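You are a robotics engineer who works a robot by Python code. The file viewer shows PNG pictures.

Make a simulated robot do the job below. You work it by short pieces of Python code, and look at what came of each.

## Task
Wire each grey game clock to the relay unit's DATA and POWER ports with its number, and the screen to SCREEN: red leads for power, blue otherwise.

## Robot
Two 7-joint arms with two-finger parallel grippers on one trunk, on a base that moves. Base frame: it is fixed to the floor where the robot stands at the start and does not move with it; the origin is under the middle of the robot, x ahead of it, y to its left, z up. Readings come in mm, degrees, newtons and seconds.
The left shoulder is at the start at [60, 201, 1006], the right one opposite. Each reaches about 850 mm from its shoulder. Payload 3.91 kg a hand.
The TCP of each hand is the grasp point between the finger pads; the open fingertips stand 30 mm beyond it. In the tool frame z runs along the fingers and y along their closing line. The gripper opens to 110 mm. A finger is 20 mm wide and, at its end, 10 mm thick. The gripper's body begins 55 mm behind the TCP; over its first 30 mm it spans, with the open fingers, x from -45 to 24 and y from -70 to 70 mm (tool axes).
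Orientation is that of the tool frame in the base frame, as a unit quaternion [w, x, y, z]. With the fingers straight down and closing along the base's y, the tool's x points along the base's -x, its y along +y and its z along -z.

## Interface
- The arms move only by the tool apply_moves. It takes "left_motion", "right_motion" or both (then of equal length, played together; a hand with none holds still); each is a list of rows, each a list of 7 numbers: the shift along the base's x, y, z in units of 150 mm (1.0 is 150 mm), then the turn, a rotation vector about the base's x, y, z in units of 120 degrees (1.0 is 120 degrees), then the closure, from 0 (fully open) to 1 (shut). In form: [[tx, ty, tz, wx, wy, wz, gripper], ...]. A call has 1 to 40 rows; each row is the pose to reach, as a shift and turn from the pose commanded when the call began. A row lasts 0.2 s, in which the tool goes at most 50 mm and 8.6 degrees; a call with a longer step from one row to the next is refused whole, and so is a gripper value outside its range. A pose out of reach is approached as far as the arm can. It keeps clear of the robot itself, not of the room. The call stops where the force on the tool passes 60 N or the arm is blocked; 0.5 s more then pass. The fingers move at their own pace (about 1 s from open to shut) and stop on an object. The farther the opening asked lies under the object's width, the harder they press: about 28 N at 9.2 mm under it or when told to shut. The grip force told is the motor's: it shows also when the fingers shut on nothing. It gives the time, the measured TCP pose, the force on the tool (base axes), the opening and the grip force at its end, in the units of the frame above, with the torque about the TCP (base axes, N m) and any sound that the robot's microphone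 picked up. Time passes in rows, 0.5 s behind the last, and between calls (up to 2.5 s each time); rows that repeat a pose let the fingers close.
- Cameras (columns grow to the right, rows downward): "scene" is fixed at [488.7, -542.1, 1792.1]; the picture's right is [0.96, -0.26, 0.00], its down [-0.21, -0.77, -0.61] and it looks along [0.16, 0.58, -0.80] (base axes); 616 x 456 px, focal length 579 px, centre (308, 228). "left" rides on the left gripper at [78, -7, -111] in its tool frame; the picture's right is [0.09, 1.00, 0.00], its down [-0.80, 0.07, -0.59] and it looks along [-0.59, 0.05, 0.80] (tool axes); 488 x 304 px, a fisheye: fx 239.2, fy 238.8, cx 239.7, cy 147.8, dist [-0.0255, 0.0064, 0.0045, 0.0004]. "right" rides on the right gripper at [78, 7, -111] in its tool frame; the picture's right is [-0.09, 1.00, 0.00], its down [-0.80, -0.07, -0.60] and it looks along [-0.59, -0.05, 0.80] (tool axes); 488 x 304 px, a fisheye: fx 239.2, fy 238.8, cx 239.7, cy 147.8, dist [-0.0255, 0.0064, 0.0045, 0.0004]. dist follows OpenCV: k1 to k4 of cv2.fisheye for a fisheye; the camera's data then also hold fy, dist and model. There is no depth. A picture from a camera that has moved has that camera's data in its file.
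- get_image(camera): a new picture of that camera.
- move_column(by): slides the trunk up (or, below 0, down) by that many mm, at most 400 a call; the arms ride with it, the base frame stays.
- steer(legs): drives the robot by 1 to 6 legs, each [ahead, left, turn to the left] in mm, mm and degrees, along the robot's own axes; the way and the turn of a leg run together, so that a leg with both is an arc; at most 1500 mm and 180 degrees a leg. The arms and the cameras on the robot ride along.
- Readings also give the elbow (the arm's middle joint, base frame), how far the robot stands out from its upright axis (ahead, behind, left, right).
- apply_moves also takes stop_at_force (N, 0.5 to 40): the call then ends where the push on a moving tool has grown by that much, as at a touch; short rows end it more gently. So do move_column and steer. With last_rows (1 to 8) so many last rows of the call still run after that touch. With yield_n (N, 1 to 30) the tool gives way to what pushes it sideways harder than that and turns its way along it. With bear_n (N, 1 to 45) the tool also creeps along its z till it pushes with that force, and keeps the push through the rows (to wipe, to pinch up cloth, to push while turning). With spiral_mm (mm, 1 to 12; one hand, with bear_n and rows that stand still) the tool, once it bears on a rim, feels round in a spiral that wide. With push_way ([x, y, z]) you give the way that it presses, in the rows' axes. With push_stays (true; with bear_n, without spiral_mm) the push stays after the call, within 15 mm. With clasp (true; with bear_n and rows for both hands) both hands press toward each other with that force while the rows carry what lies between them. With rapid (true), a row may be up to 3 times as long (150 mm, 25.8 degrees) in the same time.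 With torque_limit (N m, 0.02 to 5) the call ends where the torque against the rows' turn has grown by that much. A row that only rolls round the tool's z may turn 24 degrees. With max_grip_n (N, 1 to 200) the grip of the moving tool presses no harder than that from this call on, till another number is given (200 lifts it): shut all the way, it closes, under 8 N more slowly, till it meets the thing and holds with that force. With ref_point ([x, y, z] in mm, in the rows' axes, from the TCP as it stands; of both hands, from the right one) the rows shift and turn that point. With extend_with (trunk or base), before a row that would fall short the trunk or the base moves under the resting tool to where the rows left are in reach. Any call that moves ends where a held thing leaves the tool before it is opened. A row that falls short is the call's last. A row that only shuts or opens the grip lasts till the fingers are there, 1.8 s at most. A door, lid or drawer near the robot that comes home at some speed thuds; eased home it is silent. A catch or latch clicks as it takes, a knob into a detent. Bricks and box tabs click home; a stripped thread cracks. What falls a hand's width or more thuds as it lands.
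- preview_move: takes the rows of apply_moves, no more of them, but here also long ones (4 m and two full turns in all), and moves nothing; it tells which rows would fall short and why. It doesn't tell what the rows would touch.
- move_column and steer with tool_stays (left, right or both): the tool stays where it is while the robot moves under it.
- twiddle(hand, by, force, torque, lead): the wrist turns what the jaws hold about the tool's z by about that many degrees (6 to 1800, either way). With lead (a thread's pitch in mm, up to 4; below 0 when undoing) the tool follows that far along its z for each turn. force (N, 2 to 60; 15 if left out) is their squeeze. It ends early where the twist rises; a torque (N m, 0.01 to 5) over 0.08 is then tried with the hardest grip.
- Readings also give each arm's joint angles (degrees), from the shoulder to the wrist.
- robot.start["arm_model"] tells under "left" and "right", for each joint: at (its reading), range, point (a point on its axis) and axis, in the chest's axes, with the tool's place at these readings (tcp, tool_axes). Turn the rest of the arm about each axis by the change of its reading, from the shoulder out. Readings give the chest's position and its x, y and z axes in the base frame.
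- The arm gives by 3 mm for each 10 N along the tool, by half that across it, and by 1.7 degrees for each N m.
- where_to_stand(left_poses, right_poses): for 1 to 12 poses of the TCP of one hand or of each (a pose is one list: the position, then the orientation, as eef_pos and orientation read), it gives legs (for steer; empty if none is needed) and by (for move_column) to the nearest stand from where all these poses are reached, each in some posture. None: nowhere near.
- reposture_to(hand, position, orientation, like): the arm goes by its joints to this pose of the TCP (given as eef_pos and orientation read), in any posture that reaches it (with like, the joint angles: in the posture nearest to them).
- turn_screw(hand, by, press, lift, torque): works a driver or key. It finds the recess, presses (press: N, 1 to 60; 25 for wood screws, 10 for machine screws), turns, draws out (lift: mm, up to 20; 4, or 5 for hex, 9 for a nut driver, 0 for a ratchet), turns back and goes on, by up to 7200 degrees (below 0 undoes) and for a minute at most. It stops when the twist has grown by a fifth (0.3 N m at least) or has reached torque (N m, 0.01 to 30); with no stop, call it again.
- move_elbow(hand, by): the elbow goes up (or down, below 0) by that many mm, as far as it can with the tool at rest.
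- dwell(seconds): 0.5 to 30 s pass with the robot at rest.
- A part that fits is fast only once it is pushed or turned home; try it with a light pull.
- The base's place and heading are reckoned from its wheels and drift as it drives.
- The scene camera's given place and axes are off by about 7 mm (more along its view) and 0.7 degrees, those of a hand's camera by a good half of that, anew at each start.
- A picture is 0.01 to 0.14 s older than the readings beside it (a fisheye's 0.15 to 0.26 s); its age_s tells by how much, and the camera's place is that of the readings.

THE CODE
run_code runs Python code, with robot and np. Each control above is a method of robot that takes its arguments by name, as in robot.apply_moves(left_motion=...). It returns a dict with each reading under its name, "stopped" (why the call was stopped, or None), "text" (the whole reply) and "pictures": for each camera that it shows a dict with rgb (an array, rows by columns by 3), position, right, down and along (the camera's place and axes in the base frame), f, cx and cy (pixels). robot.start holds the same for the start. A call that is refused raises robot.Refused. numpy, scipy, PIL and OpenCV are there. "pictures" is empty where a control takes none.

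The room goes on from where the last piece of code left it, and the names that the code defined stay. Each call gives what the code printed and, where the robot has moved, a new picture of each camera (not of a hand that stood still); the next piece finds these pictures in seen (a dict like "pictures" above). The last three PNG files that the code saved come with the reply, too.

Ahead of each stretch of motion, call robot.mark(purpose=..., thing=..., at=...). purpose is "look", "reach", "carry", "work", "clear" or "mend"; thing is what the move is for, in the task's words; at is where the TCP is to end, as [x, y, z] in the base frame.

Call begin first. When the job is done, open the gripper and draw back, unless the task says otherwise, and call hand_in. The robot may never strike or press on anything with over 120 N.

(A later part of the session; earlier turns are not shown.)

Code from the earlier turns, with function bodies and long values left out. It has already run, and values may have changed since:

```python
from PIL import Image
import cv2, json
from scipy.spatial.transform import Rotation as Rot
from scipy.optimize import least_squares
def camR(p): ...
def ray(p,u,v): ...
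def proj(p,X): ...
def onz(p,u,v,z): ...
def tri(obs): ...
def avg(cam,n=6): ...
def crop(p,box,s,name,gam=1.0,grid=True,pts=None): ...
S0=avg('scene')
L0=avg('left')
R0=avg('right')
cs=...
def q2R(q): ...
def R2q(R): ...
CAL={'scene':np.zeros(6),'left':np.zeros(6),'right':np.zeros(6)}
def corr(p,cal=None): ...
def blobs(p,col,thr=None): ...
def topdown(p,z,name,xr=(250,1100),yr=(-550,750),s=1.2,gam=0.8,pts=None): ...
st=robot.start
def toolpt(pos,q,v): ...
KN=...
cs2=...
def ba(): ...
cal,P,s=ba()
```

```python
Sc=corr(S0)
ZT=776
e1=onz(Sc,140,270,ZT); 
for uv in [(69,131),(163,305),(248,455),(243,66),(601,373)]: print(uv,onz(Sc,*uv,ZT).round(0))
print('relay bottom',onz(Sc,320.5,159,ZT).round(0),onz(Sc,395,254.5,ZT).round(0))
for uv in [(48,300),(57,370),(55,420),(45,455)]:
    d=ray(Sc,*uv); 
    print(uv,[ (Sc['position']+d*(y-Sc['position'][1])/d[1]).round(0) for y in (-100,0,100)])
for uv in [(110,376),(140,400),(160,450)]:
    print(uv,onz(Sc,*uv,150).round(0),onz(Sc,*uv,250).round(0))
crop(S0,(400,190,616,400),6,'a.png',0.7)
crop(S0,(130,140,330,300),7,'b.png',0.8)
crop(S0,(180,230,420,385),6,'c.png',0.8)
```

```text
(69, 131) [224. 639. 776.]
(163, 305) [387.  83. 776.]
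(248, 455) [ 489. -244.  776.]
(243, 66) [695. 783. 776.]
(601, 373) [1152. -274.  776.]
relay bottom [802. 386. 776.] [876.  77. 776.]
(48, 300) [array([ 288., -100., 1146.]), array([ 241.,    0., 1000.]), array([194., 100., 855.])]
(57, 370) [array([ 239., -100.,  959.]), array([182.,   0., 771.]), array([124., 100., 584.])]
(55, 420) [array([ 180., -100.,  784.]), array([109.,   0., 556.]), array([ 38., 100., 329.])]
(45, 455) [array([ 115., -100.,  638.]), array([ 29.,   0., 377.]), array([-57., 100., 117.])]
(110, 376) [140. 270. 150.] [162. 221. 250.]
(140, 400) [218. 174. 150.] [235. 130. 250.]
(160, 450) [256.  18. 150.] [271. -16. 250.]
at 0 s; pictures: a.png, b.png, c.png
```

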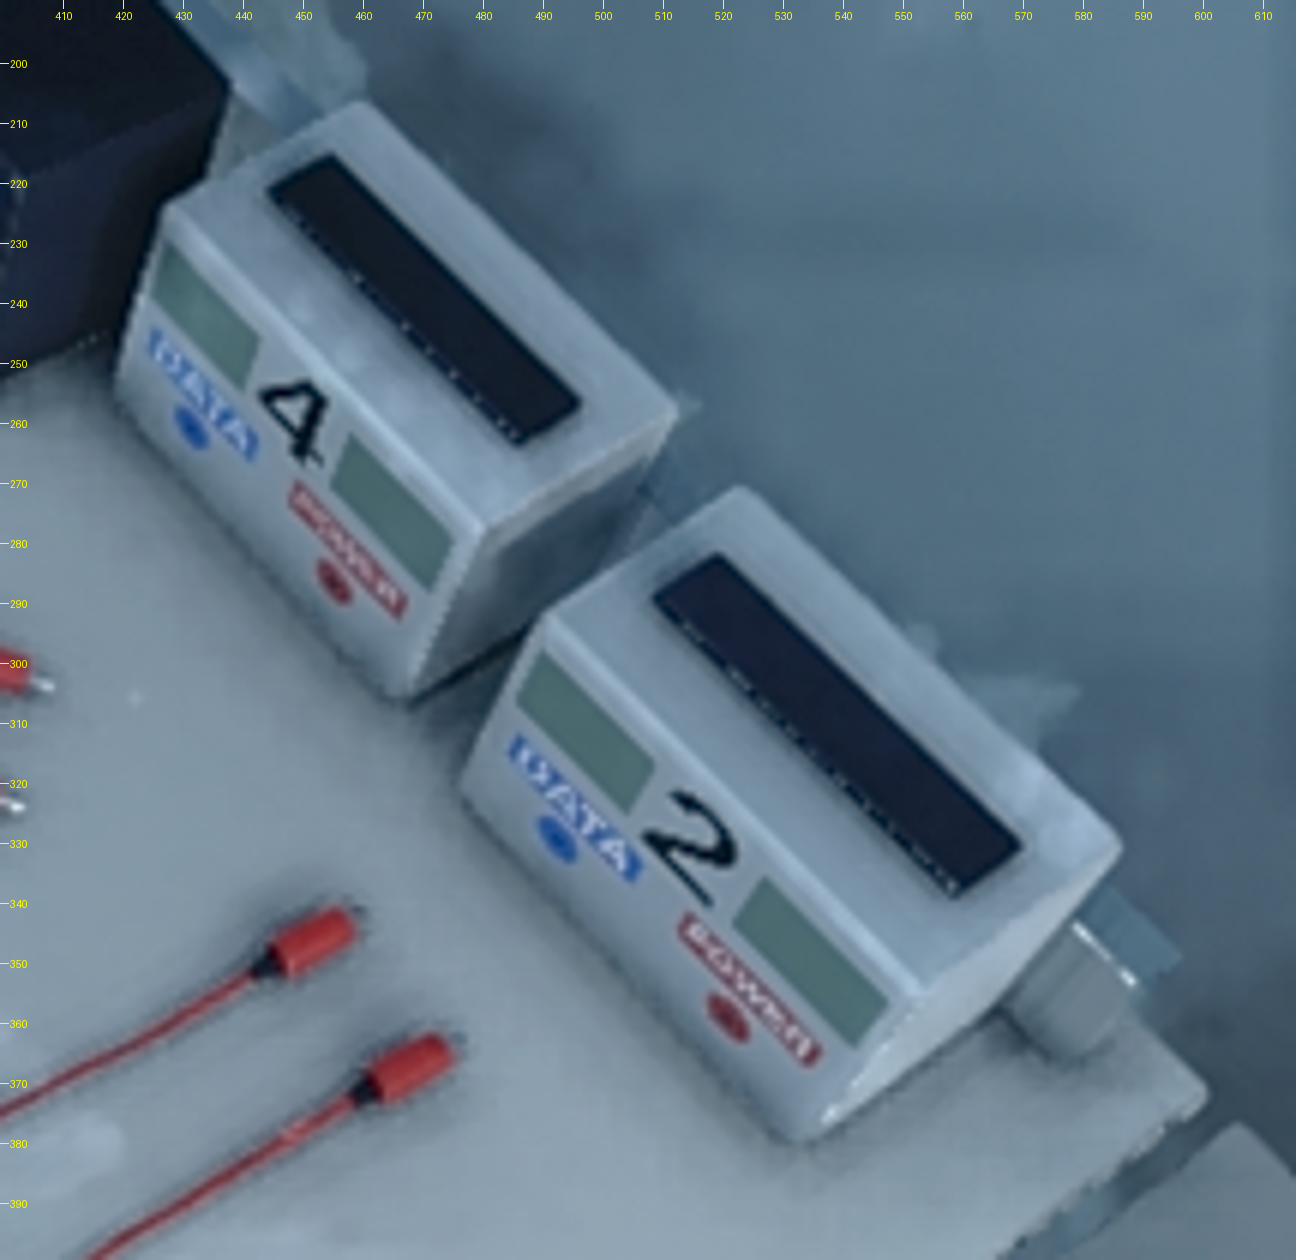

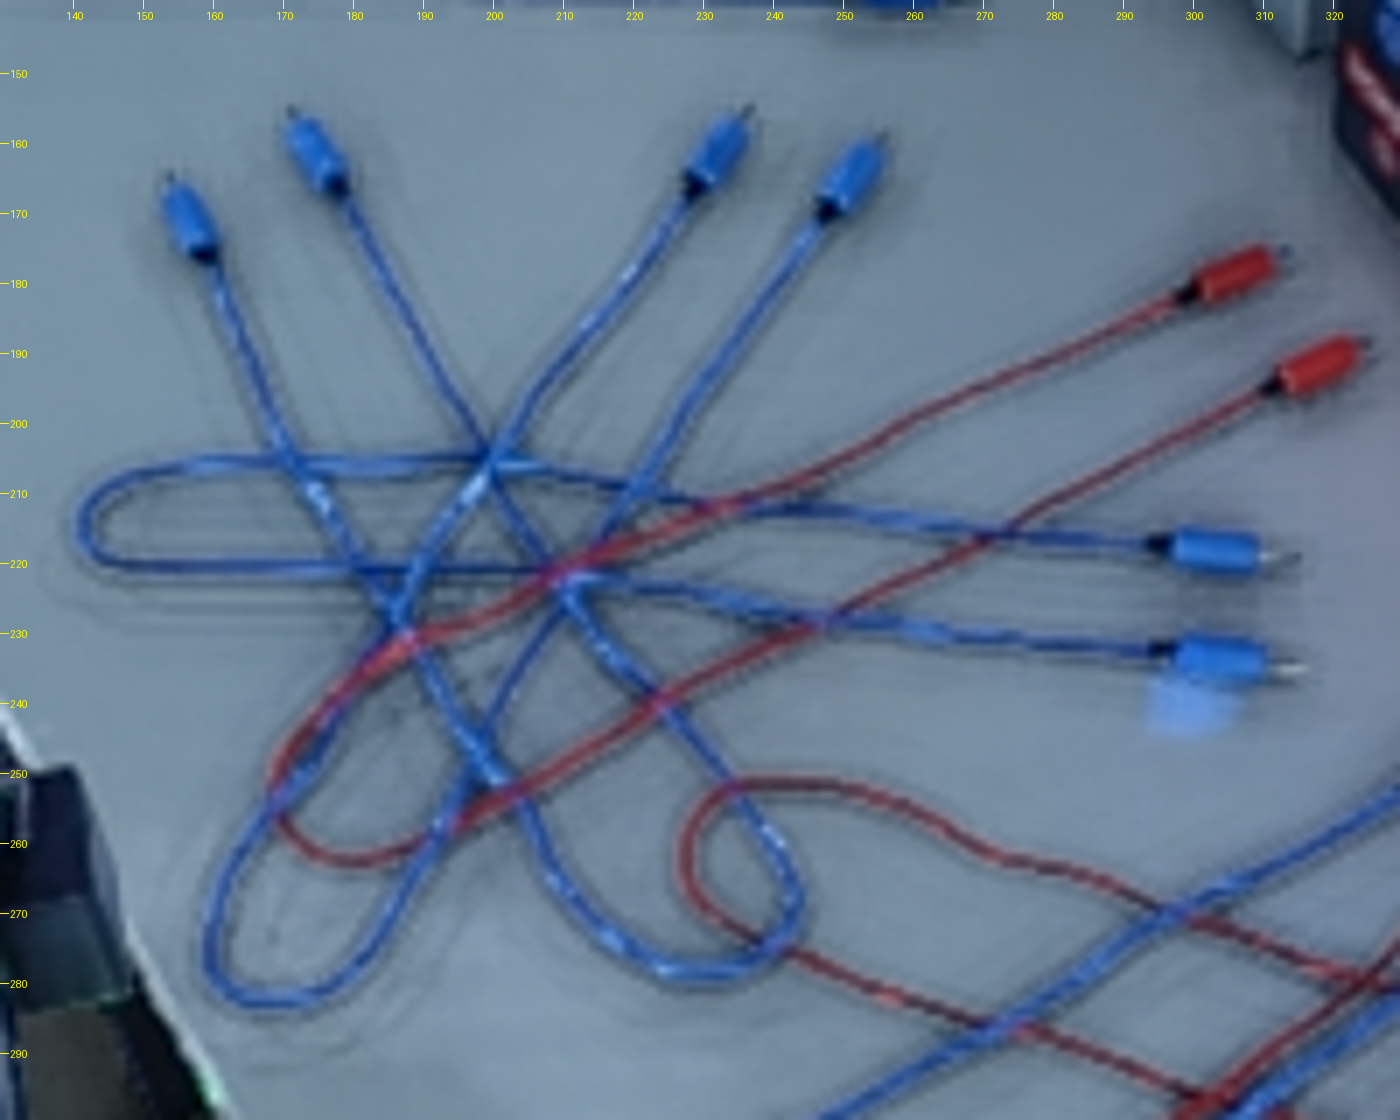

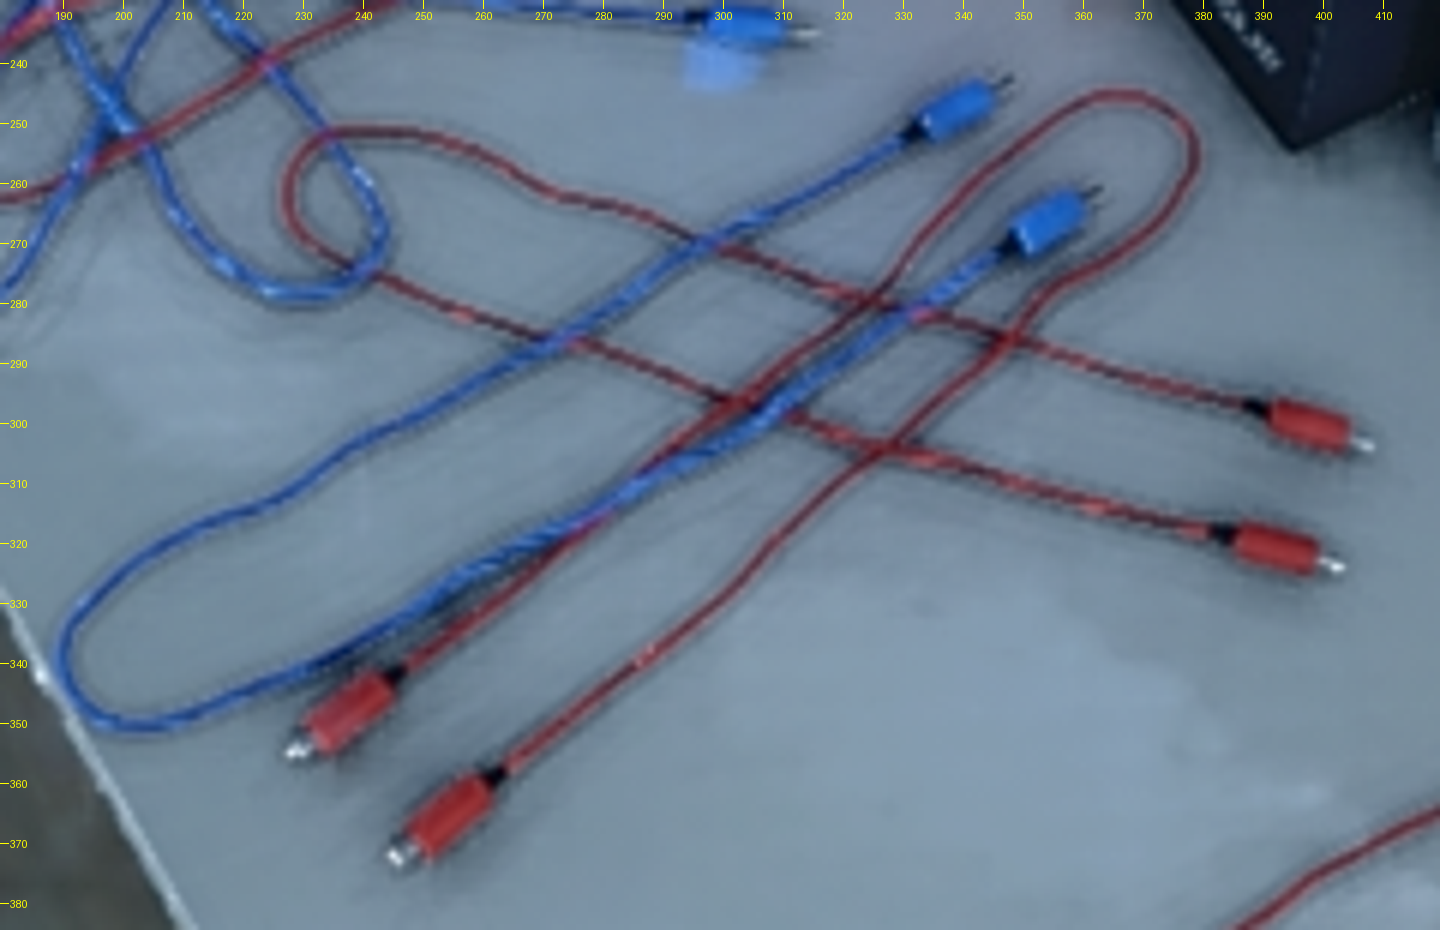

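```python
AM=robot.start['arm_model']
def fk(h,q,pts=False):
    m=AM[h]; R=np.eye(3); t=np.zeros(3); PP=[];AX=[]
    for i in range(7):
        a=np.array(m['axis'][i]);a=a/np.linalg.norm(a);p=np.array(m['point'][i])
        PP.append(R@p+t);AX.append(R@a)
        Ri=Rot.from_rotvec(a*np.radians(q[i]-m['at'][i])).as_matrix()
        t=R@(p-Ri@p)+t; R=R@Ri
    pos=R@np.array(m['tcp'])+t; Rt=R@np.array(m['tool_axes']).T
    return (pos,Rt,np.array(PP),np.array(AX)) if pts else (pos,Rt)
def ik(h,pos,Rt,q0,it=60):
    q=np.array(q0,float); rg=np.array(AM[h]['range']); lo=rg[:,0]+3; hi=rg[:,1]-3
    for _ in range(it):
        p,R,PP,AX=fk(h,q,True)
        e=np.r_[(pos-p)/300,Rot.from_matrix(Rt@R.T).as_rotvec()]
        if np.linalg.norm(e)<1e-4: break
        J=np.vstack([np.cross(AX,p-PP).T/300,AX.T])
        act=np.ones(7)
        for k in range(3):
            Ja=J*act
            dq=Ja.T@np.linalg.solve(Ja@Ja.T+0.002*np.eye(6),e)
            bad=((q<=lo+1e-6)&(dq<0))|((q>=hi-1e-6)&(dq>0))
            if not bad.any(): break
            act[bad]=0
        n=np.abs(dq).max(); 
        if n>0.3: dq*=0.3/n
        q=np.clip(q+np.degrees(dq),lo,hi)
    p,R=fk(h,q)
    return q,np.linalg.norm(p-pos),np.degrees(np.linalg.norm(Rot.from_matrix(Rt@R.T).as_rotvec()))
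RD=np.diag([-1.,1,-1])
def Rz(a): return Rot.from_euler('z',a,degrees=True).as_matrix()
def ori(yaw,tilt): return Rz(yaw)@Rot.from_euler('y',-tilt,degrees=True).as_matrix()@RD
print(ori(0,30).round(2))
def onplane(p,u,v,A,B):
    n=np.cross(np.r_[(B-A)[:2],0],[0,0,1]); d=ray(p,u,v); return p['position']+d*((A-p['position'])@n)/(d@n)
faces={'c3':((247,82),(279.3,108.5)),'c1':((286.5,112),(315.5,148)),'rel':((320.5,159),(395,254.5)),'c4':((418.5,254),(466.5,306.5)),'c2':((476,321.5),(531.5,380))}
ppx={'c3D':('c3',253.7,78.3),'c3P':('c3',269.3,93),'c1D':('c1',293,112.5),'c1P':('c1',307,130),
'D1':('rel',328.5,144.5),'D2':('rel',342.5,162.3),'D3':('rel',357,180.7),'D4':('rel',372.5,200),'SC':('rel',389,220),
'P1':('rel',327.3,161.5),'P2':('rel',341,179.3),'P3':('rel',355,197.3),'P4':('rel',370.3,216),
'c4D':('c4',431.5,260.7),'c4P':('c4',455.3,286.5),'c2D':('c2',492.3,329.3),'c2P':('c2',520.8,359)}
FACE={}
for k,(a,b) in faces.items():
    A=onz(Sc,*a,ZT);B=onz(Sc,*b,ZT); FACE[k]=(A,B); print(k,A.round(0),B.round(0),np.linalg.norm(A-B).round(0),np.degrees(np.arctan2((B-A)[0],-(B-A)[1])).round(1))
PORT0={}
for k,(f,u,v) in ppx.items():
    PORT0[k]=onplane(Sc,u,v,*FACE[f]); print(k,PORT0[k].round(0),(Rz(-16.7)@PORT0[k]).round(0))
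```

```text
[[-0.87  0.    0.5 ]
 [ 0.    1.    0.  ]
 [-0.5   0.   -0.87]]
c3 [691. 713. 776.] [750. 587. 776.] 139.0 25.1
c1 [765. 570. 776.] [801. 425. 776.] 149.0 14.1
rel [802. 386. 776.] [876.  77. 776.] 318.0 13.5
c4 [925.  65. 776.] [970. -79. 776.] 150.0 17.1
c2 [ 973. -114.  776.] [1019. -252.  776.] 145.0 18.6
c3D [705. 683. 808.] [872. 452. 808.]
c3P [733. 624. 801.] [881. 387. 801.]
c1D [773. 536. 802.] [895. 291. 802.]
c1P [791. 467. 801.] [891. 220. 801.]
D1 [810. 356. 852.] [878. 108. 852.]
D2 [824. 296. 851.] [874.  46. 851.]
D3 [838. 236. 850.] [871. -15. 850.]
D4 [853. 176. 849.] [867. -76. 849.]
SC [867. 116. 851.] [ 864. -138.  851.]
P1 [810. 356. 796.] [878. 109. 796.]
P2 [824. 295. 795.] [874.  46. 795.]
P3 [838. 236. 794.] [871. -15. 794.]
P4 [853. 175. 796.] [867. -78. 796.]
c4D [936.  30. 797.] [ 905. -240.  797.]
c4P [958. -40. 797.] [ 906. -314.  797.]
c2D [ 985. -148.  800.] [ 901. -425.  800.]
c2P [1008. -217.  800.] [ 903. -497.  800.]
at 0 s; pictures: none, as the robot has not moved
```

```python
YAW0={'c3':25,'c1':14,'rel':13.5,'c4':17,'c2':18.5}
PL0={'C1':(687,532,-13),'C2':(672,486,-13),'A1':(419,438,100),'A2':(463,458,100),'B1':(594,424,52),'B2':(637,402,52),'D1':(710,220,-17),'D2':(700,175,-17),'H1':(750,330,15),'H2':(768,285,15),'E1':(765,122,18),'E2':(783,68,18),'F1':(511,-51,205),'F2':(534,-94,205),'G1':(840,-30,-35),'G2':(815,-73,-35),'I1':(902,-152,13),'I2':(915,-200,13)}
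def bestik(h,pos,R,n=6):
    rng=np.random.default_rng(0); best=None
    for i in range(n):
        q0=np.array(AM[h]['at'],float)
        if i: q0=q0+rng.normal(0,25,7); q0[6]=rng.uniform(-170,170)
        q,e,a=ik(h,pos,R,q0)
        if best is None or e+a*3<best[1]+best[2]*3-0.5: best=(q,e,a)
        if best[1]+best[2]*3<0.5: break
    return best
def test(U,V,Z,tilt=30,show=True):
    Rb=Rz(16.7); pb=Rb@np.array([U,V,Z])
    T={}
    for k,X in PORT0.items():
        y=YAW0[ppx[k][0]]; R=ori(y,tilt); T[k]=(X-Rz(y)@[16,0,0]-R[:,2]*30,R)
    y=15;R=ori(y,tilt);T['scr']=(np.array([960,265,940])-R[:,2]*30,R)
    for k,(x,y_,y) in PL0.items():
        R=ori(y,tilt);T[k]=(np.array([x,y_,783])-R[:,2]*30,R)
    for k,(X,R) in T.items():
        s=k.ljust(4)
        for h in('left','right'):
            q,e,a=bestik(h,Rb.T@(X-pb),Rb.T@R)
            s+=' | '+(str(q.round(0).astype(int)) if e<1 and a<.5 else 'no %.0f %.0f'%(e,a)).ljust(40)
        print(s)
test(200,-15,1006)
```

```text
c3D  | [ 24  48  -2  68 -12  27 -14]            | no 118 13                               
c3P  | [ 17  49  -4  73 -20  23   0]            | no 84 9                                 
c1D  | [ 11  50  -1  75 -23  23  -1]            | no 50 6                                 
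c1P  | [  2  51  -5  79 -31  21  15]            | no 13 2                                 
D1   | [-19  50  -6 103 -43   6  20]            | [-44  65 -15  84 -47  43 105]           
D2   | [-30  52 -12 105 -49   3  35]            | [-45  61 -18  95 -52  37 110]           
D3   | [-24  57  -2  74 -46  35  50]            | [-28  59  -8  72 -43  36  56]           
D4   | [-28  63   0  67 -47  40  54]            | [-24  53  -9  80 -43  31  52]           
SC   | [-33  69   2  57 -47  46  56]            | [-18  49 -10  84 -42  27  45]           
P1   | [-13  55  -9  82 -42  20  38]            | [-35  78  -6  50 -41  45  60]           
P2   | [-19  59  -9  79 -46  23  47]            | [-32  71  -9  63 -43  37  61]           
P3   | [-24  63  -7  75 -48  28  54]            | [-28  65 -11  73 -44  30  60]           
P4   | [-29  68  -4  68 -48  34  58]            | [-24  59 -13  80 -45  24  56]           
c4D  | no 13 2                                  | [  0  54  -5  76 -33  22  20]           
c4P  | no 49 6                                  | [  9  52  -2  73 -27  24   6]           
c2D  | no 109 12                                | [ 23  52   4  64 -15  30 -19]           
c2P  | no 154 16                                | [ 30  56   5  52  -7  38 -31]           
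scr  | no 12 2                                  | no 11 1                                 
C1   | [ 29  46  12  83  -5  26 -53]            | no 63 8                                 
C2   | [ 27  42  11  93  -8  19 -47]            | no 29 4                                 
A1   | [ -5  33  -7 134 -83  47 159]            | [-42  70  19  86 -44  20   5]           
A2   | [ -8  36 -11 125 -76  45 149]            | [-37  74  23  78 -42  26  -5]           
B1   | [-23  43 -26 118 -92  20 125]            | [-47  71   0  76 -48  24  50]           
B2   | [-25  47 -24 110 -76  23 113]            | [-41  69   0  76 -47  23  43]           
H1   | [-21  53 -17  94 -50  12  54]            | [-39  72  -9  67 -45  36  69]           
H2   | [-25  56 -15  90 -52  17  60]            | [-36  68 -11  74 -46  31  69]           
E1   | [-39  65  -7  83 -58  32  83]            | [-34  53 -26 102 -56   7  69]           
E2   | [-41  71  -3  72 -55  39  81]            | [-27  50 -27 105 -54   3  59]           
F1   | [ -26   73   30   81  -20   64 -107]     | [-37  49 -40 118   9  54 169]           
F2   | [ -30   80   32   69  -21   69 -106]     | [-27  45 -38 117   0  54 169]           
G1   | [-28  82  18  50 -40  37   3]            | [-20  55 -24  88 -49  34  97]           
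G2   | [-33  82  18  52 -43  36  11]            | [-19  50 -28  98 -55  28 101]           
I1   | no 61 7                                  | [ 21  45  -1  85 -23  16  -3]           
I2   | no 91 10                                 | [ 28  45   2  80 -16  19 -15]
at 0 s; pictures: none, as the robot has not moved
```

```python
A,B=FACE['rel']
tr=onplane(Sc,402.5,220,A,B); tl=onplane(Sc,322,121.5,A,B); print(tr.round(0),tl.round(0))
print(onz(Sc,437.5,203,tr[2]).round(0),onz(Sc,354.5,109.5,tr[2]).round(0))
for z in (900,920,940,960,980): print(z,(Rz(-16.7)@onz(Sc,395.5,135.7,z)).round(0),(Rz(-16.7)@onz(Sc,354.5,100,z-12)).round(0),(Rz(-16.7)@onz(Sc,442.5,184.5,z-12)).round(0))
def pose(X,y,tilt=30):
    R=ori(y,tilt); return list(np.array(X)-R[:,2]*30)+R2q(R)
Lp=[pose(PORT0['c3D']-Rz(25)@[16,0,0],25),pose(PORT0['P3']-Rz(14)@[16,0,0],14),pose([511,-51,783],205),pose([419,438,783],100),pose([594,424,783],52)]
Rp=[pose(PORT0['c2P']-Rz(18)@[16,0,0],18),pose(PORT0['P2']-Rz(14)@[16,0,0],14)]
print(robot.where_to_stand(left_poses=Lp,right_poses=Rp))
print(robot.where_to_stand(left_poses=Lp+[pose([935,255,940],15)],right_poses=Rp))
crop(S0,(0,150,200,456),4,'a.png',0.5)
```

```text
[876.  79. 893.] [802. 387. 896.]
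[960. 101. 893.] [887. 410. 893.]
900 [990.  14. 900.] [990. 169. 888.] [ 994. -143.  888.]
920 [975.  -1. 920.] [975. 151. 908.] [ 979. -155.  908.]
940 [960. -16. 940.] [960. 132. 928.] [ 964. -166.  928.]
960 [945. -31. 960.] [945. 114. 948.] [ 949. -178.  948.]
980 [929. -46. 980.] [930.  95. 968.] [ 934. -189.  968.]
{'stopped': None, 'text': 'legs: [[300.0, 0.0, 0.0], [0.0, 0.0, 15.0]]\nby: 100.0', 'legs': [[300.0, 0.0, 0.0], [0.0, 0.0, 15.0]], 'by': 100.0, 'pictures': {}}
{'stopped': None, 'text': 'legs: [[300.0, 0.0, 0.0], [0.0, 0.0, 15.0]]\nby: 100.0', 'legs': [[300.0, 0.0, 0.0], [0.0, 0.0, 15.0]], 'by': 100.0, 'pictures': {}}
at 0 s; pictures: scene, a.png
```

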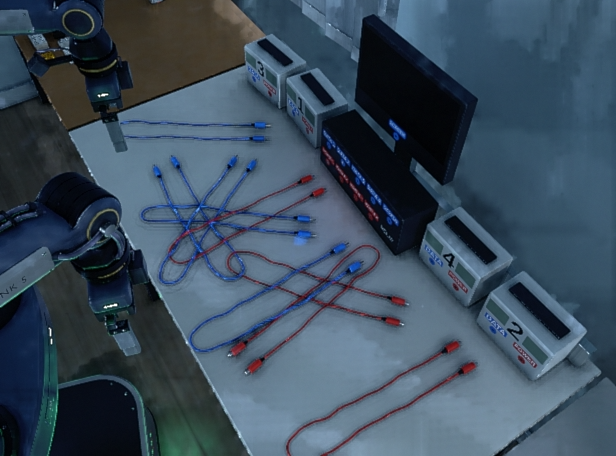

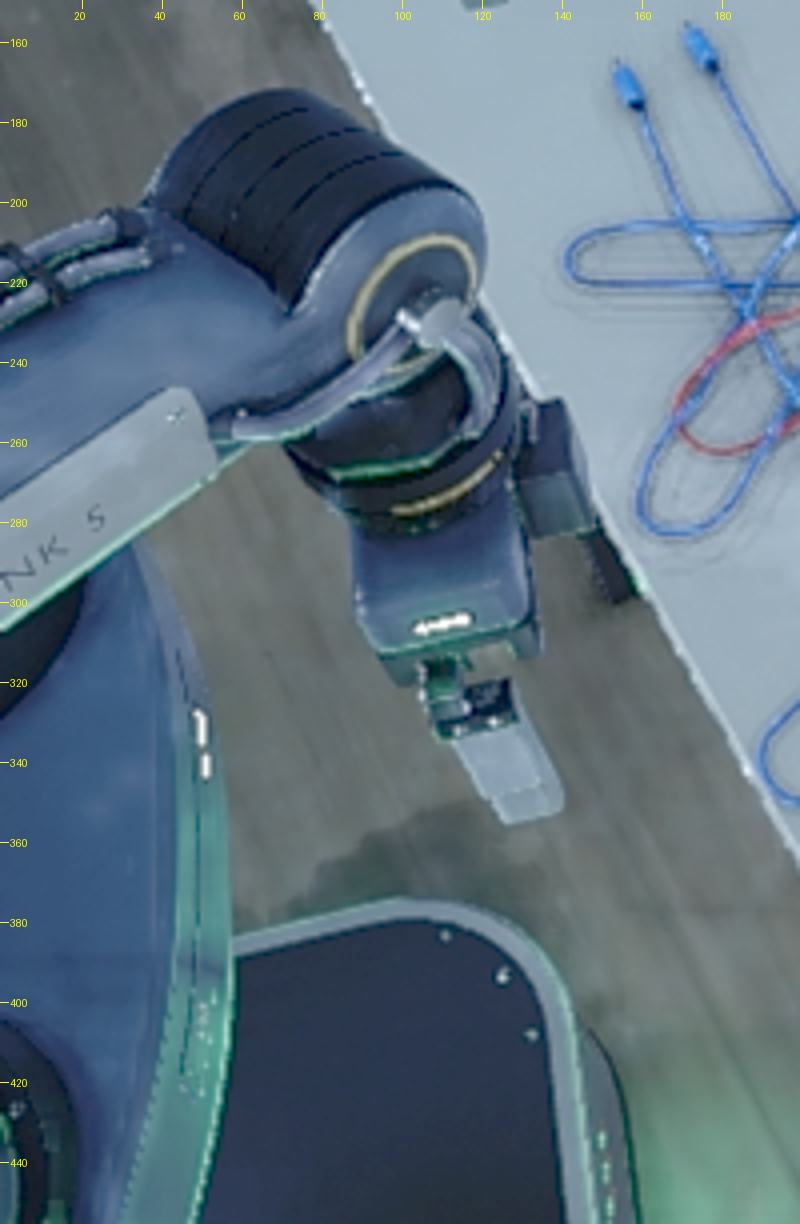

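```python
robot.mark(purpose='reach',thing='leads on the table',at=[465,427,1096])
ST=robot.steer(legs=[[180,9,16.7]])
print(ST['text'])
```

```text
time: 1.6
left_eef_pos: [462.2, 419.3, 1096.9]
left_orientation: [0.0, -0.142, 0.99, 0.0]
left_wrist_force: [-0.6, -1.2, 0.6]
left_wrist_torque: [0.01, 0.0, 0.0]
left_gripper_width: 109.8
left_gripper_force: 0.0
left_joint angles: [-1.5, 2.3, 1.8, 93.2, -20.1, 85.9, 4.9]
left_elbow: [159.0, 356.3, 1323.1]
right_eef_pos: [549.6, 51.3, 1081.5]
right_orientation: [0.0, -0.142, 0.99, 0.0]
right_wrist_force: [-0.1, -0.8, 0.3]
right_wrist_torque: [0.03, -0.02, 0.02]
right_gripper_width: 109.8
right_gripper_force: 0.0
right_joint angles: [-29.2, 12.3, 5.4, 97.6, -17.7, 82.3, 38.8]
right_elbow: [371.0, -200.4, 1326.6]
trunk travel left (down, up): [-450.0, 140.0]
robot x, y, heading: [178.9, 33.7, 16.4]
stands out: [429.0, 287.0, 380.0, 354.0]
chest position: [175.9, 33.2, 1006.4]
chest axes: [[0.9597, 0.2809, -0.0003], [-0.2809, 0.9597, -0.0001], [0.0002, 0.0002, 1.0]]
at 2 s; pictures: scene, right, left
```

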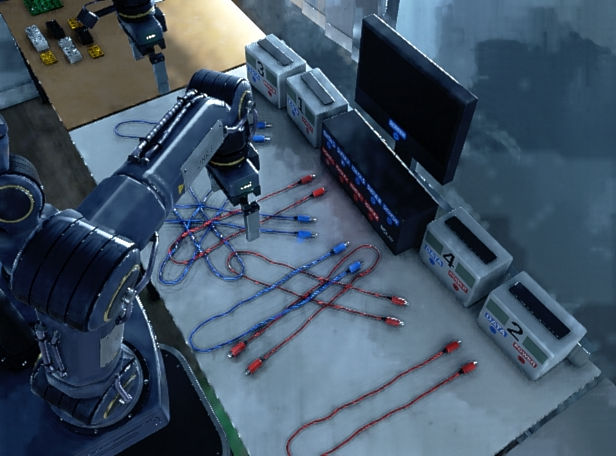

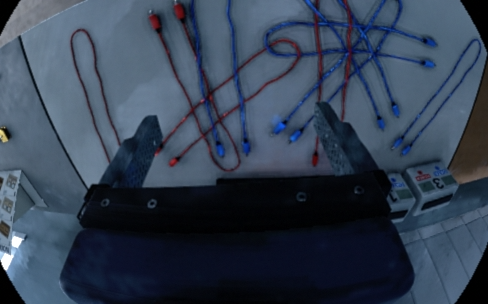

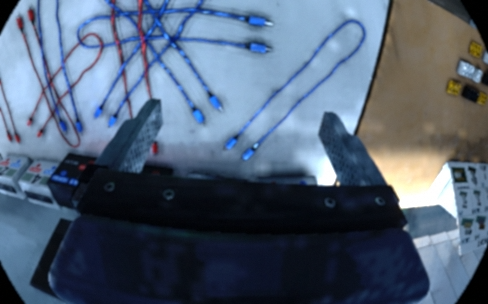

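```python
def snap(cam,n=3):
    p=avg(cam,n); p['cam']=cam; return p
S1=snap('scene');L1=snap('left');R1=snap('right')
from scipy import ndimage as ndi
def colmap(p,col):
    a=p['rgb'].astype(float)+1
    s=a.sum(2)
    if col=='b': return (a[...,2]-a[...,0])/(s+60)
    return (a[...,0]-a[...,1])/(s+60)
def plugc(p,uv,col,rad_px,search=None):
    # centre of the plug body near uv: colour blob, opened so that the cord drops out
    m=colmap(p,col); K=4; W=int(rad_px*4+(search or 6))
    x0=int(max(0,uv[0]-W));y0=int(max(0,uv[1]-W));x1=int(min(m.shape[1],uv[0]+W));y1=int(min(m.shape[0],uv[1]+W))
    if x1-x0<6 or y1-y0<6: return None
    w=cv2.resize(m[y0:y1,x0:x1].astype(np.float32),None,fx=K,fy=K,interpolation=cv2.INTER_CUBIC)
    bg=np.median(w); top=np.percentile(w,99); b=(w>bg+0.45*(top-bg)).astype(np.uint8)
    b=ndi.binary_fill_holes(b).astype(np.uint8) if False else b
    r=max(2,int(rad_px*K*0.62)); b=cv2.morphologyEx(b,cv2.MORPH_OPEN,cv2.getStructuringElement(cv2.MORPH_ELLIPSE,(2*r+1,2*r+1)))
    n,lab,stt,cen=cv2.connectedComponentsWithStats(b)
    if n<2: return None
    c=(cen[1:]+.5)/K-.5+[x0,y0]; i=np.argmin(np.linalg.norm(c-uv,axis=1)); 
    return c[i] if np.linalg.norm(c[i]-uv)<(search or 6)+rad_px else None
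COL={k:('r' if k[0] in 'FGHI' else 'b') for k in PL0}
det={}
for nm,p in [('S0',S0),('L0',L0),('R0',R0),('L1',L1),('R1',R1)]:
    pc=corr(p); out=[]
    for k,(x,y,a) in PL0.items():
        X=np.array([x,y,783.]); uv=proj(pc,X)
        if not(5<uv[0]<p['rgb'].shape[1]-5 and 5<uv[1]<p['rgb'].shape[0]-5): continue
        c=plugc(p,uv,COL[k],7.5*p['f']/np.linalg.norm(X-p['position']))
        if c is not None: det[nm,k]=c; out.append((k,c.round(1).tolist(),(c-uv).round(1).tolist()))
    print(nm,out)
crop(L1,(0,0,488,200),3,'l.png',0.9,pts=[c for (n,k),c in det.items() if n=='L1'])
crop(R1,(0,0,488,220),3,'r.png',0.7,pts=[c for (n,k),c in det.items() if n=='R1'])
```

```text
S0 [('C1', [259.2, 124.7], [-0.9, -0.2]), ('C2', [257.5, 138.1], [-0.8, -0.4]), ('A1', [156.9, 171.4], [-0.2, -0.5]), ('A2', [174.9, 161.9], [0.1, -0.4]), ('B1', [231.9, 161.9], [-0.1, -0.2]), ('B2', [251.2, 165.1], [-0.5, -0.1]), ('D1', [302.5, 218.3], [0.8, 1.0]), ('D2', [303.1, 234.1], [0.4, -0.0]), ('H1', [305.8, 178.8], [-0.0, 0.7]), ('H2', [317.9, 191.8], [-0.8, 1.1]), ('E1', [339.4, 247.6], [0.5, 0.6]), ('E2', [353.8, 266.9], [-1.1, 1.2]), ('F1', [238.3, 347.6], [0.6, -0.9]), ('F2', [254.8, 365.1], [0.2, -1.2]), ('G1', [397.4, 300.4], [-0.1, 1.3]), ('G2', [391.9, 320.8], [-1.6, 0.2]), ('I1', [451.5, 346.4], [0.2, 0.6]), ('I2', [467.6, 367.5], [-0.8, 0.4])]
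L0 [('C1', [325.6, 172.4], [1.0, -3.0]), ('C2', [308.1, 170.0], [-1.5, -0.1]), ('A1', [315.9, 66.3], [-1.0, -0.9]), ('A2', [320.3, 89.3], [-1.3, -0.2]), ('B1', [292.1, 141.7], [-0.4, -0.6]), ('B2', [279.7, 156.6], [0.4, -0.4]), ('D2', [181.3, 170.3], [-0.2, -0.3]), ('F1', [83.5, 98.3], [-0.0, 0.3]), ('F2', [72.4, 107.2], [0.4, 0.3]), ('I1', [94.2, 208.6], [0.2, 2.3])]
R0 [('C1', [445.9, 157.9], [0.1, -0.7]), ('C2', [438.5, 155.7], [0.0, -0.4]), ('A1', [455.0, 75.7], [-0.3, -0.1]), ('A2', [455.3, 92.2], [-0.4, 0.0]), ('B1', [432.9, 134.4], [-1.0, -1.0]), ('B2', [423.8, 148.5], [-0.1, -0.2]), ('H1', [391.2, 181.1], [-1.9, -0.6]), ('E1', [329.5, 193.4], [1.0, -0.9]), ('F1', [262.2, 114.4], [-0.3, 0.6]), ('F2', [242.1, 126.0], [0.5, 0.5]), ('I2', [222.6, 227.1], [4.8, -6.8])]
L1 [('C1', [248.5, 152.4], [-1.9, -0.7]), ('C2', [231.1, 142.0], [-2.4, 0.1]), ('A1', [255.7, 20.4], [-3.8, -0.9]), ('A2', [256.9, 46.7], [-3.4, -0.7]), ('B1', [214.3, 100.9], [-3.5, -1.1]), ('B2', [198.1, 115.0], [-2.8, -1.4]), ('D1', [112.3, 120.0], [-4.5, 0.2]), ('D2', [98.1, 111.4], [-2.2, 0.6]), ('H1', [154.5, 147.9], [-3.7, 0.3]), ('E1', [78.7, 125.9], [-3.3, -1.4]), ('E2', [63.0, 125.3], [-2.9, -1.8]), ('F1', [30.7, 14.6], [-1.3, -0.2]), ('F2', [19.5, 22.6], [-0.6, -0.1]), ('G1', [39.4, 133.2], [-2.6, -0.8]), ('G2', [29.2, 121.9], [-1.5, -0.9]), ('I1', [17.0, 137.9], [-1.7, -0.9]), ('I2', [9.2, 136.6], [-1.2, -1.1])]
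R1 [('C1', [405.9, 149.5], [-1.6, -0.4]), ('C2', [397.8, 141.7], [-1.3, -0.5]), ('A1', [429.5, 41.8], [-0.7, -1.2]), ('A2', [427.9, 63.5], [-0.9, -0.4]), ('B1', [395.2, 109.3], [-1.6, -0.6]), ('B2', [380.6, 122.9], [-1.6, -0.8]), ('D1', [295.5, 135.0], [-6.2, -0.3]), ('D2', [279.5, 126.9], [-3.7, -0.6]), ('H2', [314.7, 159.3], [-3.8, -1.4]), ('E1', [245.9, 146.6], [-4.9, -1.8]), ('E2', [219.8, 148.9], [-4.8, -2.1]), ('F1', [179.2, 11.3], [-3.3, -1.3]), ('F2', [154.8, 21.6], [-2.4, -1.5]), ('G1', [173.2, 161.5], [-5.8, -2.0])]
at 2 s; pictures: l.png, r.png
```

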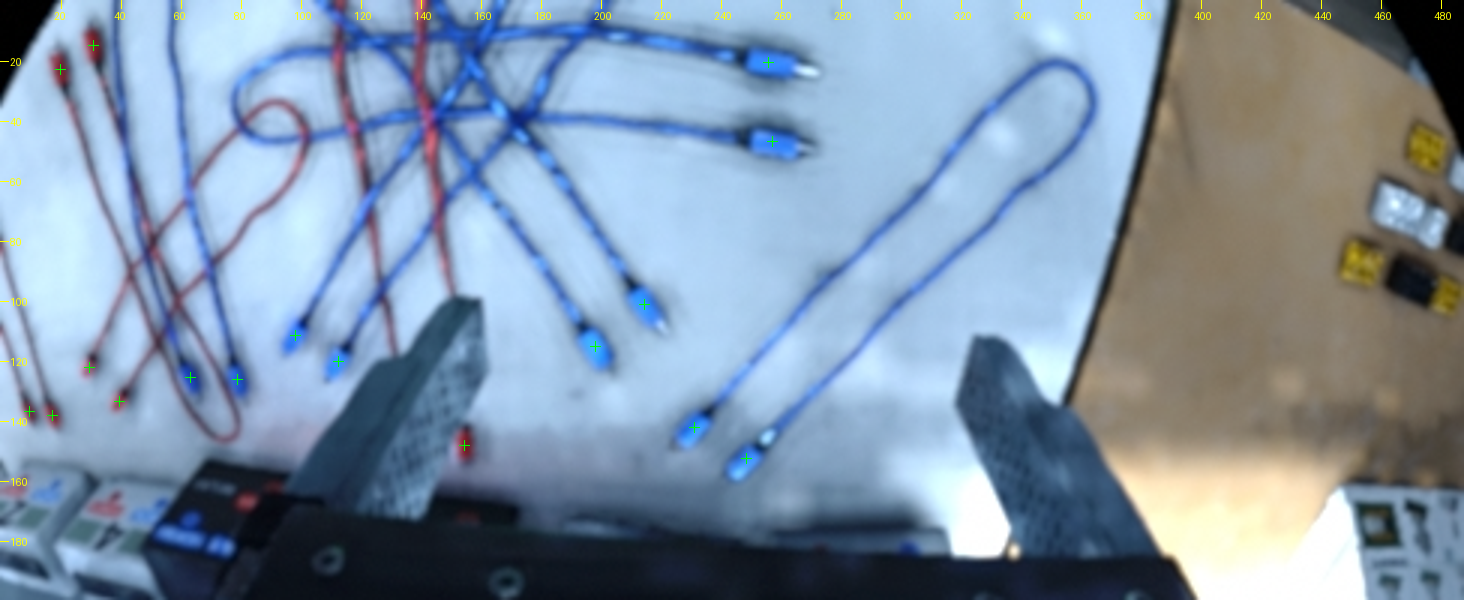

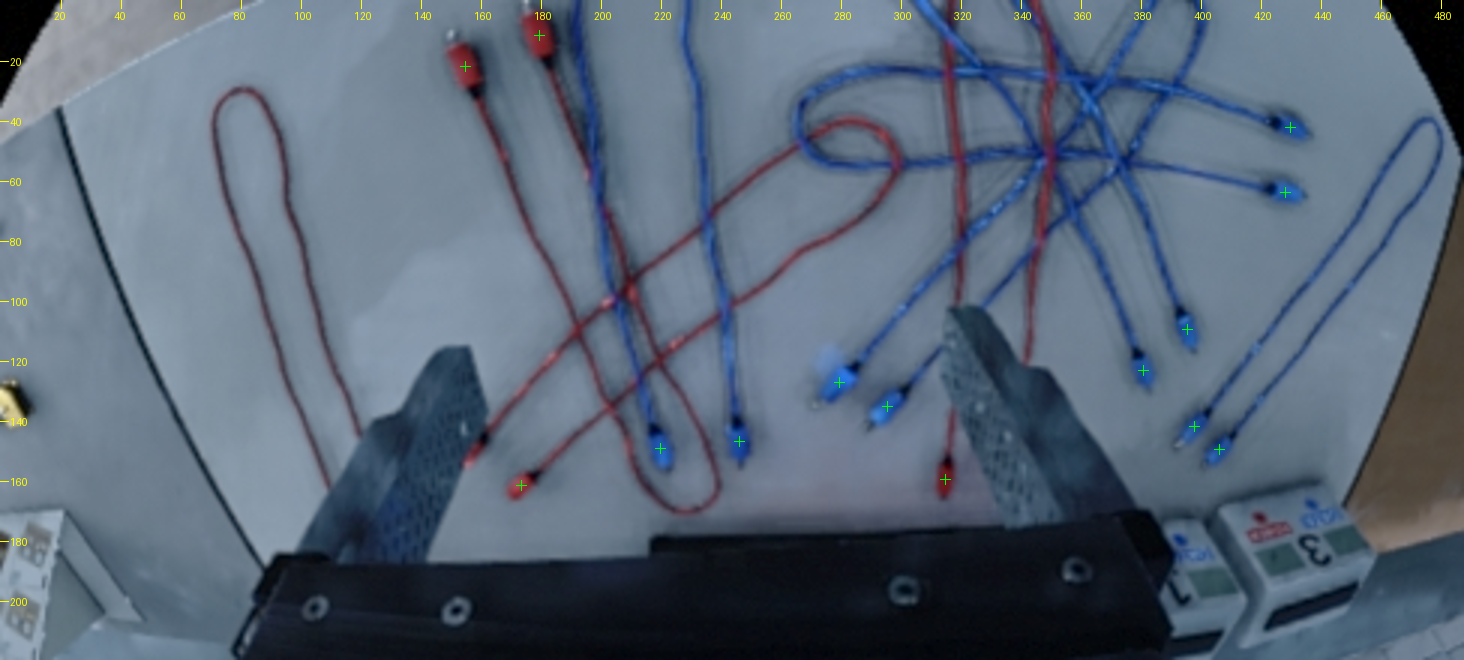

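```python
PICS={'S0':S0,'L0':L0,'R0':R0,'L1':L1,'R1':R1}
L0['old']=R0['old']=True
OBS=[]
bad={('L0','C1'),('L0','I1'),('R0','H1'),('R0','E1'),('R0','I2'),('L0','D2')}
for (n,k),c in det.items():
    if (n,k) not in bad: OBS.append((n,k,c[0],c[1],0.5))
for k,(f,u,v) in ppx.items(): OBS.append(('S0',k,u,v,0.5))
OBS+=[('R0','c1D',442,183.5,1),('R0','c1P',424,191,1),('R0','c3P',461,170.5,1),('R0','D1',400,212.5,1),('R0','P1',394,199.5,1),
 ('R1','c3P',419.3,171.8,.7),('R1','c3D',439,167.3,.7),('R1','c1D',394.7,175.5,.7),('L1','SC',63.3,172.7,.7),('L1','P4',82,166.5,.7),('L1','c4P',38,165,1),('L1','c4D',50,167,1.5)]
OBS=OBS[:-1]
PTS={k:np.array([x,y,783.]) for k,(x,y,a) in PL0.items()}
ONT=set(PL0)   # points that lie on the table (plug axis height)
# boxes: x,y,yaw of the face; ports at fixed offsets
BOX={}
for f in faces:
    ks=[k for k in ppx if ppx[k][0]==f]; c=np.mean([PORT0[k] for k in ks],0) if f!='rel' else PORT0['P3']
    BOX[f]=np.array([c[0],c[1],YAW0[f]])
GEO=np.array([71.,62.,800.,798.,853.,783.])  # clock port gap, relay pitch, z clock, z P, z D, z plug
DRIFT=np.zeros(3)
def portpos(k,BOX_=None,GEO_=None):
    B=BOX_ or BOX; G=GEO if GEO_ is None else GEO_
    f=ppx[k][0]; b=B[f]; a=np.radians(b[2]); l=np.array([-np.sin(a),np.cos(a)])
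    if f=='rel':
        i=5 if k=='SC' else int(k[1]); return np.r_[b[:2]+l*G[1]*(3-i),G[3] if k[0]=='P' else G[4]]
    return np.r_[b[:2]+l*G[0]*(.5 if k[2]=='D' else -.5),G[2]]
PERR={}
KNOWN=[]  # (pic, X, u, v, sigma)
EXTRA=[]  # functions of the state
def applyerr(p,e):
    R=camR(p); q=dict(p); q['position']=p['position']+R.T@e[:3]
    q['right'],q['down'],q['along']=Rot.from_rotvec(np.radians(e[3:])).as_matrix()@R
    return q
def drifted(p,d):
    q=dict(p); R=Rz(d[2]); q['position']=R@p['position']+[d[0],d[1],0]
    for k in('right','down','along'): q[k]=R@p[k]
    return q
def BA(show=True):
    global GEO,DRIFT
    names=sorted({o[1] for o in OBS if o[1] not in ppx}); pn=sorted({o[0] for o in OBS if PICS[o[0]]['cam']!='scene'})
    fs=list(BOX)
    x0=[CAL['scene'],CAL['left'],CAL['right'],DRIFT,GEO]+[BOX[f] for f in fs]+[PTS[k][:2] if k in ONT else PTS[k] for k in names]+[PERR.get(n,np.zeros(6)) for n in pn]
    idx=np.cumsum([0]+[len(a) for a in x0]); x0=np.concatenate(x0)
    byp={}
    for o in OBS: byp.setdefault(o[0],[]).append(o)
    def un(x):
        b=[x[idx[i]:idx[i+1]] for i in range(len(idx)-1)]
        cal=dict(zip(['scene','left','right'],b[:3])); d=b[3]; G=b[4]; B=dict(zip(fs,b[5:5+len(fs)])); o=5+len(fs)
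        P={k:(np.r_[b[o+i],G[5]] if k in ONT else b[o+i]) for i,k in enumerate(names)}
        for k in ppx: P[k]=portpos(k,B,G)
        E=dict(zip(pn,b[o+len(names):])); return cal,d,G,B,P,E
    def res(x,det=False):
        cal,d,G,B,P,E=un(x)
        r=[cal['scene']/[7,7,10,.6,.6,.6],cal['left']/[2.5,2.5,3,.3,.3,.3],cal['right']/[2.5,2.5,3,.3,.3,.3],d/[5,5,.6]]
        r+=[E[n]/[.4,.4,.4,.08,.08,.08] for n in pn]; r+=[(B[f][2:]-YAW0[f])/2.5 for f in fs]; D=[]
        for n,os_ in byp.items():
            p=corr(PICS[n],cal)
            if n in E: p=applyerr(p,E[n])
            if p.get('old'): p=drifted(p,d)
            e=np.atleast_2d(proj(p,[P[o[1]] for o in os_]))-np.array([o[2:4] for o in os_])
            r.append((e/np.array([o[4] for o in os_])[:,None]).ravel()); D+=[(o[0],o[1],ee) for o,ee in zip(os_,e)]
        for p,X,u,v,s in KNOWN: r.append((proj(corr(p,cal),X)-[u,v])/s)
        for p,X,u,v,s in KN: r.append((proj(corr(p,cal),Rz(d[2])@X+[d[0],d[1],0])-[u,v])/s)
        for f in EXTRA: r.append(np.atleast_1d(f(cal,G,B,P)))
        return D if det else np.concatenate(r)
    s=least_squares(res,x0,loss='soft_l1',f_scale=1.5,x_scale='jac',max_nfev=30)
    cal,DRIFT,GEO,B,P,E=un(s.x); CAL.update(cal); BOX.update(B); PTS.update({k:P[k] for k in names}); PERR.update(E)
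    sd=np.sqrt(np.diag(np.linalg.pinv(s.jac.T@s.jac)))
    if show:
        print('cost',round(s.cost,1),'n',len(s.fun)-len(x0))
        for k in cal: print(k,cal[k].round(2))
        print('drift',DRIFT.round(2),'geo',GEO.round(1),'sd',sd[idx[4]:idx[5]].round(1))
        for i,f in enumerate(fs): print(f,B[f].round(1),sd[idx[5+i]:idx[6+i]].round(1))
        print([(a,b,e.round(1).tolist()) for a,b,e in res(s.x,True) if np.abs(e).max()>1.5])
BA()
print({k:PTS[k].round(0).tolist() for k in PL0})
Sc=corr(S0)
pp=[proj(corr(S1),toolpt(ST[h+'_eef_pos'],ST[h+'_orientation'],[sx,-63,30])) for h in('left','right') for sx in(-10,10)]
print(pp)
crop(S1,(130,40,290,260),5,'a.png',0.7,pts=pp)
```

```text
cost 1586.3 n 140
scene [ 5.32  4.95  3.12  0.14 -0.88 -0.02]
left [-0.34  1.46  0.92 -0.28  0.15 -0.05]
right [ 4.46  0.54 -2.57 -0.04 -0.13  0.02]
drift [-1.43 -2.2  -0.32] geo [ 72.4  39.1 807.7 859.6 808.8 785.2] sd [1.  0.8 4.  3.5 5.2 3.1]
c3 [717.7 643.3  22.1] [2.9 5.1 1.4]
c1 [778.  487.6  14.6] [3.  4.3 1.5]
rel [813.8 177.1  59. ] [2.8 2.5 2.3]
c4 [938.  -18.   16.9] [3.7 2.9 1.1]
c2 [ 987.5 -191.7   18.3] [4.2 3.1 1.1]
[('S0', 'D1', [16.0, -13.3]), ('S0', 'D2', [32.9, -25.3]), ('S0', 'D1', [-9.9, 60.5]), ('S0', 'D2', [-6.5, 46.5]), ('S0', 'D3', [-3.4, 31.9]), ('S0', 'D4', [-1.2, 16.4]), ('S0', 'P1', [-8.1, 28.2]), ('S0', 'P2', [-3.8, 14.3]), ('S0', 'P4', [3.4, -14.7]), ('R0', 'c1D', [-2.8, -0.8]), ('R0', 'c3P', [-1.6, 0.2]), ('R0', 'D1', [-34.2, -20.4]), ('R0', 'P1', [-21.5, 6.8]), ('L1', 'D1', [-1.6, 19.1]), ('L1', 'D2', [5.0, 36.3]), ('L1', 'SC', [21.3, -3.4]), ('L1', 'P4', [-0.6, 9.4]), ('R1', 'D1', [1.0, 21.0]), ('R1', 'D2', [3.3, 39.7]), ('R1', 'c3D', [-2.1, -0.1]), ('R1', 'c1D', [-1.1, 3.2])]
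{'C1': [684.0, 525.0, 785.0], 'C2': [670.0, 479.0, 785.0], 'A1': [418.0, 432.0, 785.0], 'A2': [463.0, 451.0, 785.0], 'B1': [592.0, 417.0, 785.0], 'B2': [635.0, 395.0, 785.0], 'D1': [710.0, 220.0, 783.0], 'D2': [700.0, 175.0, 783.0], 'H1': [748.0, 320.0, 785.0], 'H2': [763.0, 274.0, 785.0], 'E1': [762.0, 112.0, 785.0], 'E2': [777.0, 58.0, 785.0], 'F1': [509.0, -55.0, 785.0], 'F2': [532.0, -97.0, 785.0], 'G1': [835.0, -41.0, 785.0], 'G2': [808.0, -79.0, 785.0], 'I1': [897.0, -160.0, 785.0], 'I2': [908.0, -207.0, 785.0]}
[array([170.33465239,  89.45100723]), array([160.51456375,  93.06434439]), array([259.67564107, 235.22785692]), array([248.4993738, 240.6415812])]
at 2 s; pictures: a.png
```

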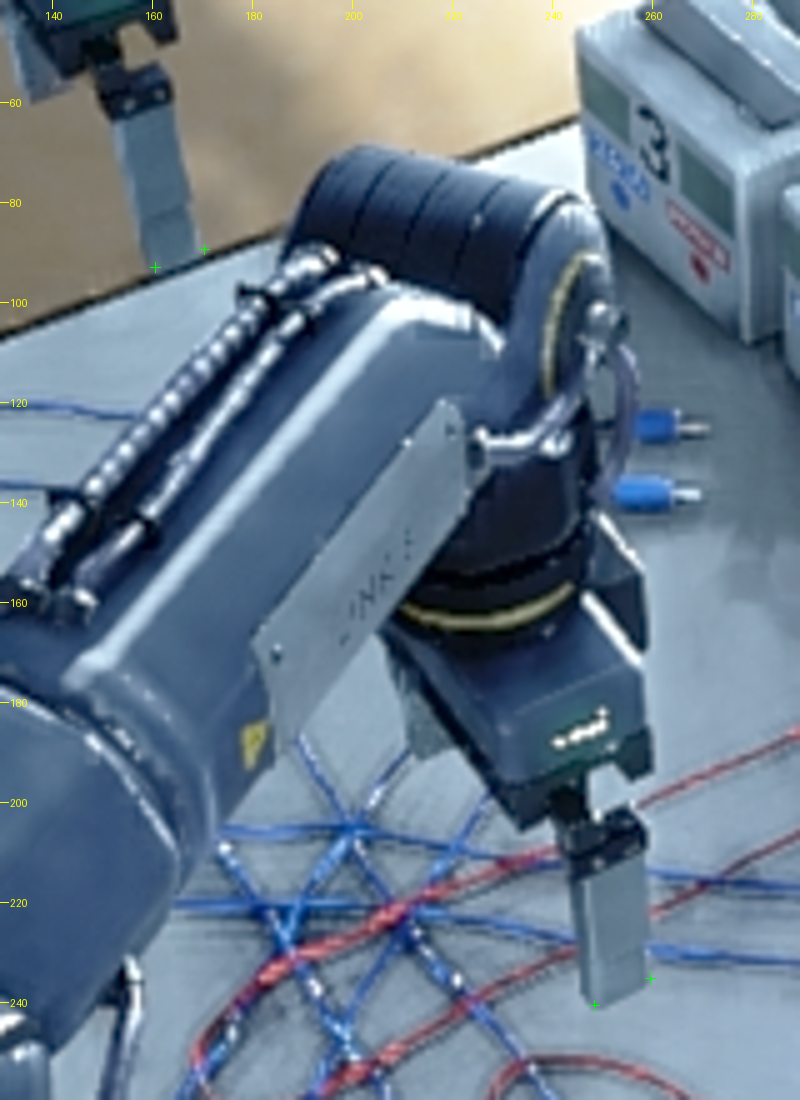

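```python
for a,b in(('D1','K1'),('D2','K2')):
    PL0[b]=PL0.pop(a); COL[b]=COL.pop(a); PTS[b]=PTS.pop(a); ONT.discard(a); ONT.add(b)
nd=len([1 for kk in det if kk not in bad])
OBS=[(o[0],{'D1':'K1','D2':'K2'}.get(o[1],o[1]),)+tuple(o[2:]) if i<nd else o for i,o in enumerate(OBS)]
BOX['rel']=np.array([836.,228,13.5]); GEO=np.array([71.,62.,800.,798.,853.,783.]); PERR={}
KNOWN=[(S1,toolpt(ST['left_eef_pos'],ST['left_orientation'],[0,-63,30]),163.9,92,.8),(S1,toolpt(ST['right_eef_pos'],ST['right_orientation'],[0,-63,30]),254,238.8,.8)]
BA()
print({k:PTS[k].round(0).tolist() for k in PL0})
```

```text
cost 66.7 n 140
scene [ 3.28  1.54  1.07  0.25 -1.07  0.  ]
left [-1.26  1.53  2.23 -0.2   0.24 -0.06]
right [ 3.57  0.35 -1.61  0.1  -0.13 -0.04]
drift [-0.94 -0.8  -0.33] geo [ 72.6  60.7 808.  812.3 866.  785.9] sd [0.9 0.5 3.8 3.7 3.3 2.7]
c3 [720.2 642.9  22.1] [2.6 5.  1.4]
c1 [780.6 487.6  14.5] [2.7 4.2 1.5]
rel [832.7 216.   13.2] [2.3 2.8 0.3]
c4 [940.7 -18.   16.8] [3.3 2.6 1.1]
c2 [ 990.4 -192.1   18.3] [3.8 2.7 1.1]
[('R0', 'c1D', [-2.9, -0.8]), ('R0', 'c3P', [-1.8, 0.2]), ('L1', 'P4', [7.8, -3.4]), ('R1', 'c3D', [-2.1, 0.0]), ('R1', 'c1D', [-1.0, 3.4])]
{'C1': [686.0, 524.0, 786.0], 'C2': [672.0, 478.0, 786.0], 'A1': [420.0, 431.0, 786.0], 'A2': [465.0, 450.0, 786.0], 'B1': [594.0, 416.0, 786.0], 'B2': [636.0, 395.0, 786.0], 'H1': [750.0, 320.0, 786.0], 'H2': [765.0, 273.0, 786.0], 'E1': [763.0, 111.0, 786.0], 'E2': [778.0, 58.0, 786.0], 'F1': [511.0, -55.0, 786.0], 'F2': [533.0, -97.0, 786.0], 'G1': [837.0, -41.0, 786.0], 'G2': [810.0, -80.0, 786.0], 'I1': [899.0, -161.0, 786.0], 'I2': [910.0, -208.0, 786.0], 'K1': [712.0, 208.0, 786.0], 'K2': [701.0, 168.0, 786.0]}
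at 2 s; pictures: none, as the robot has not moved
```

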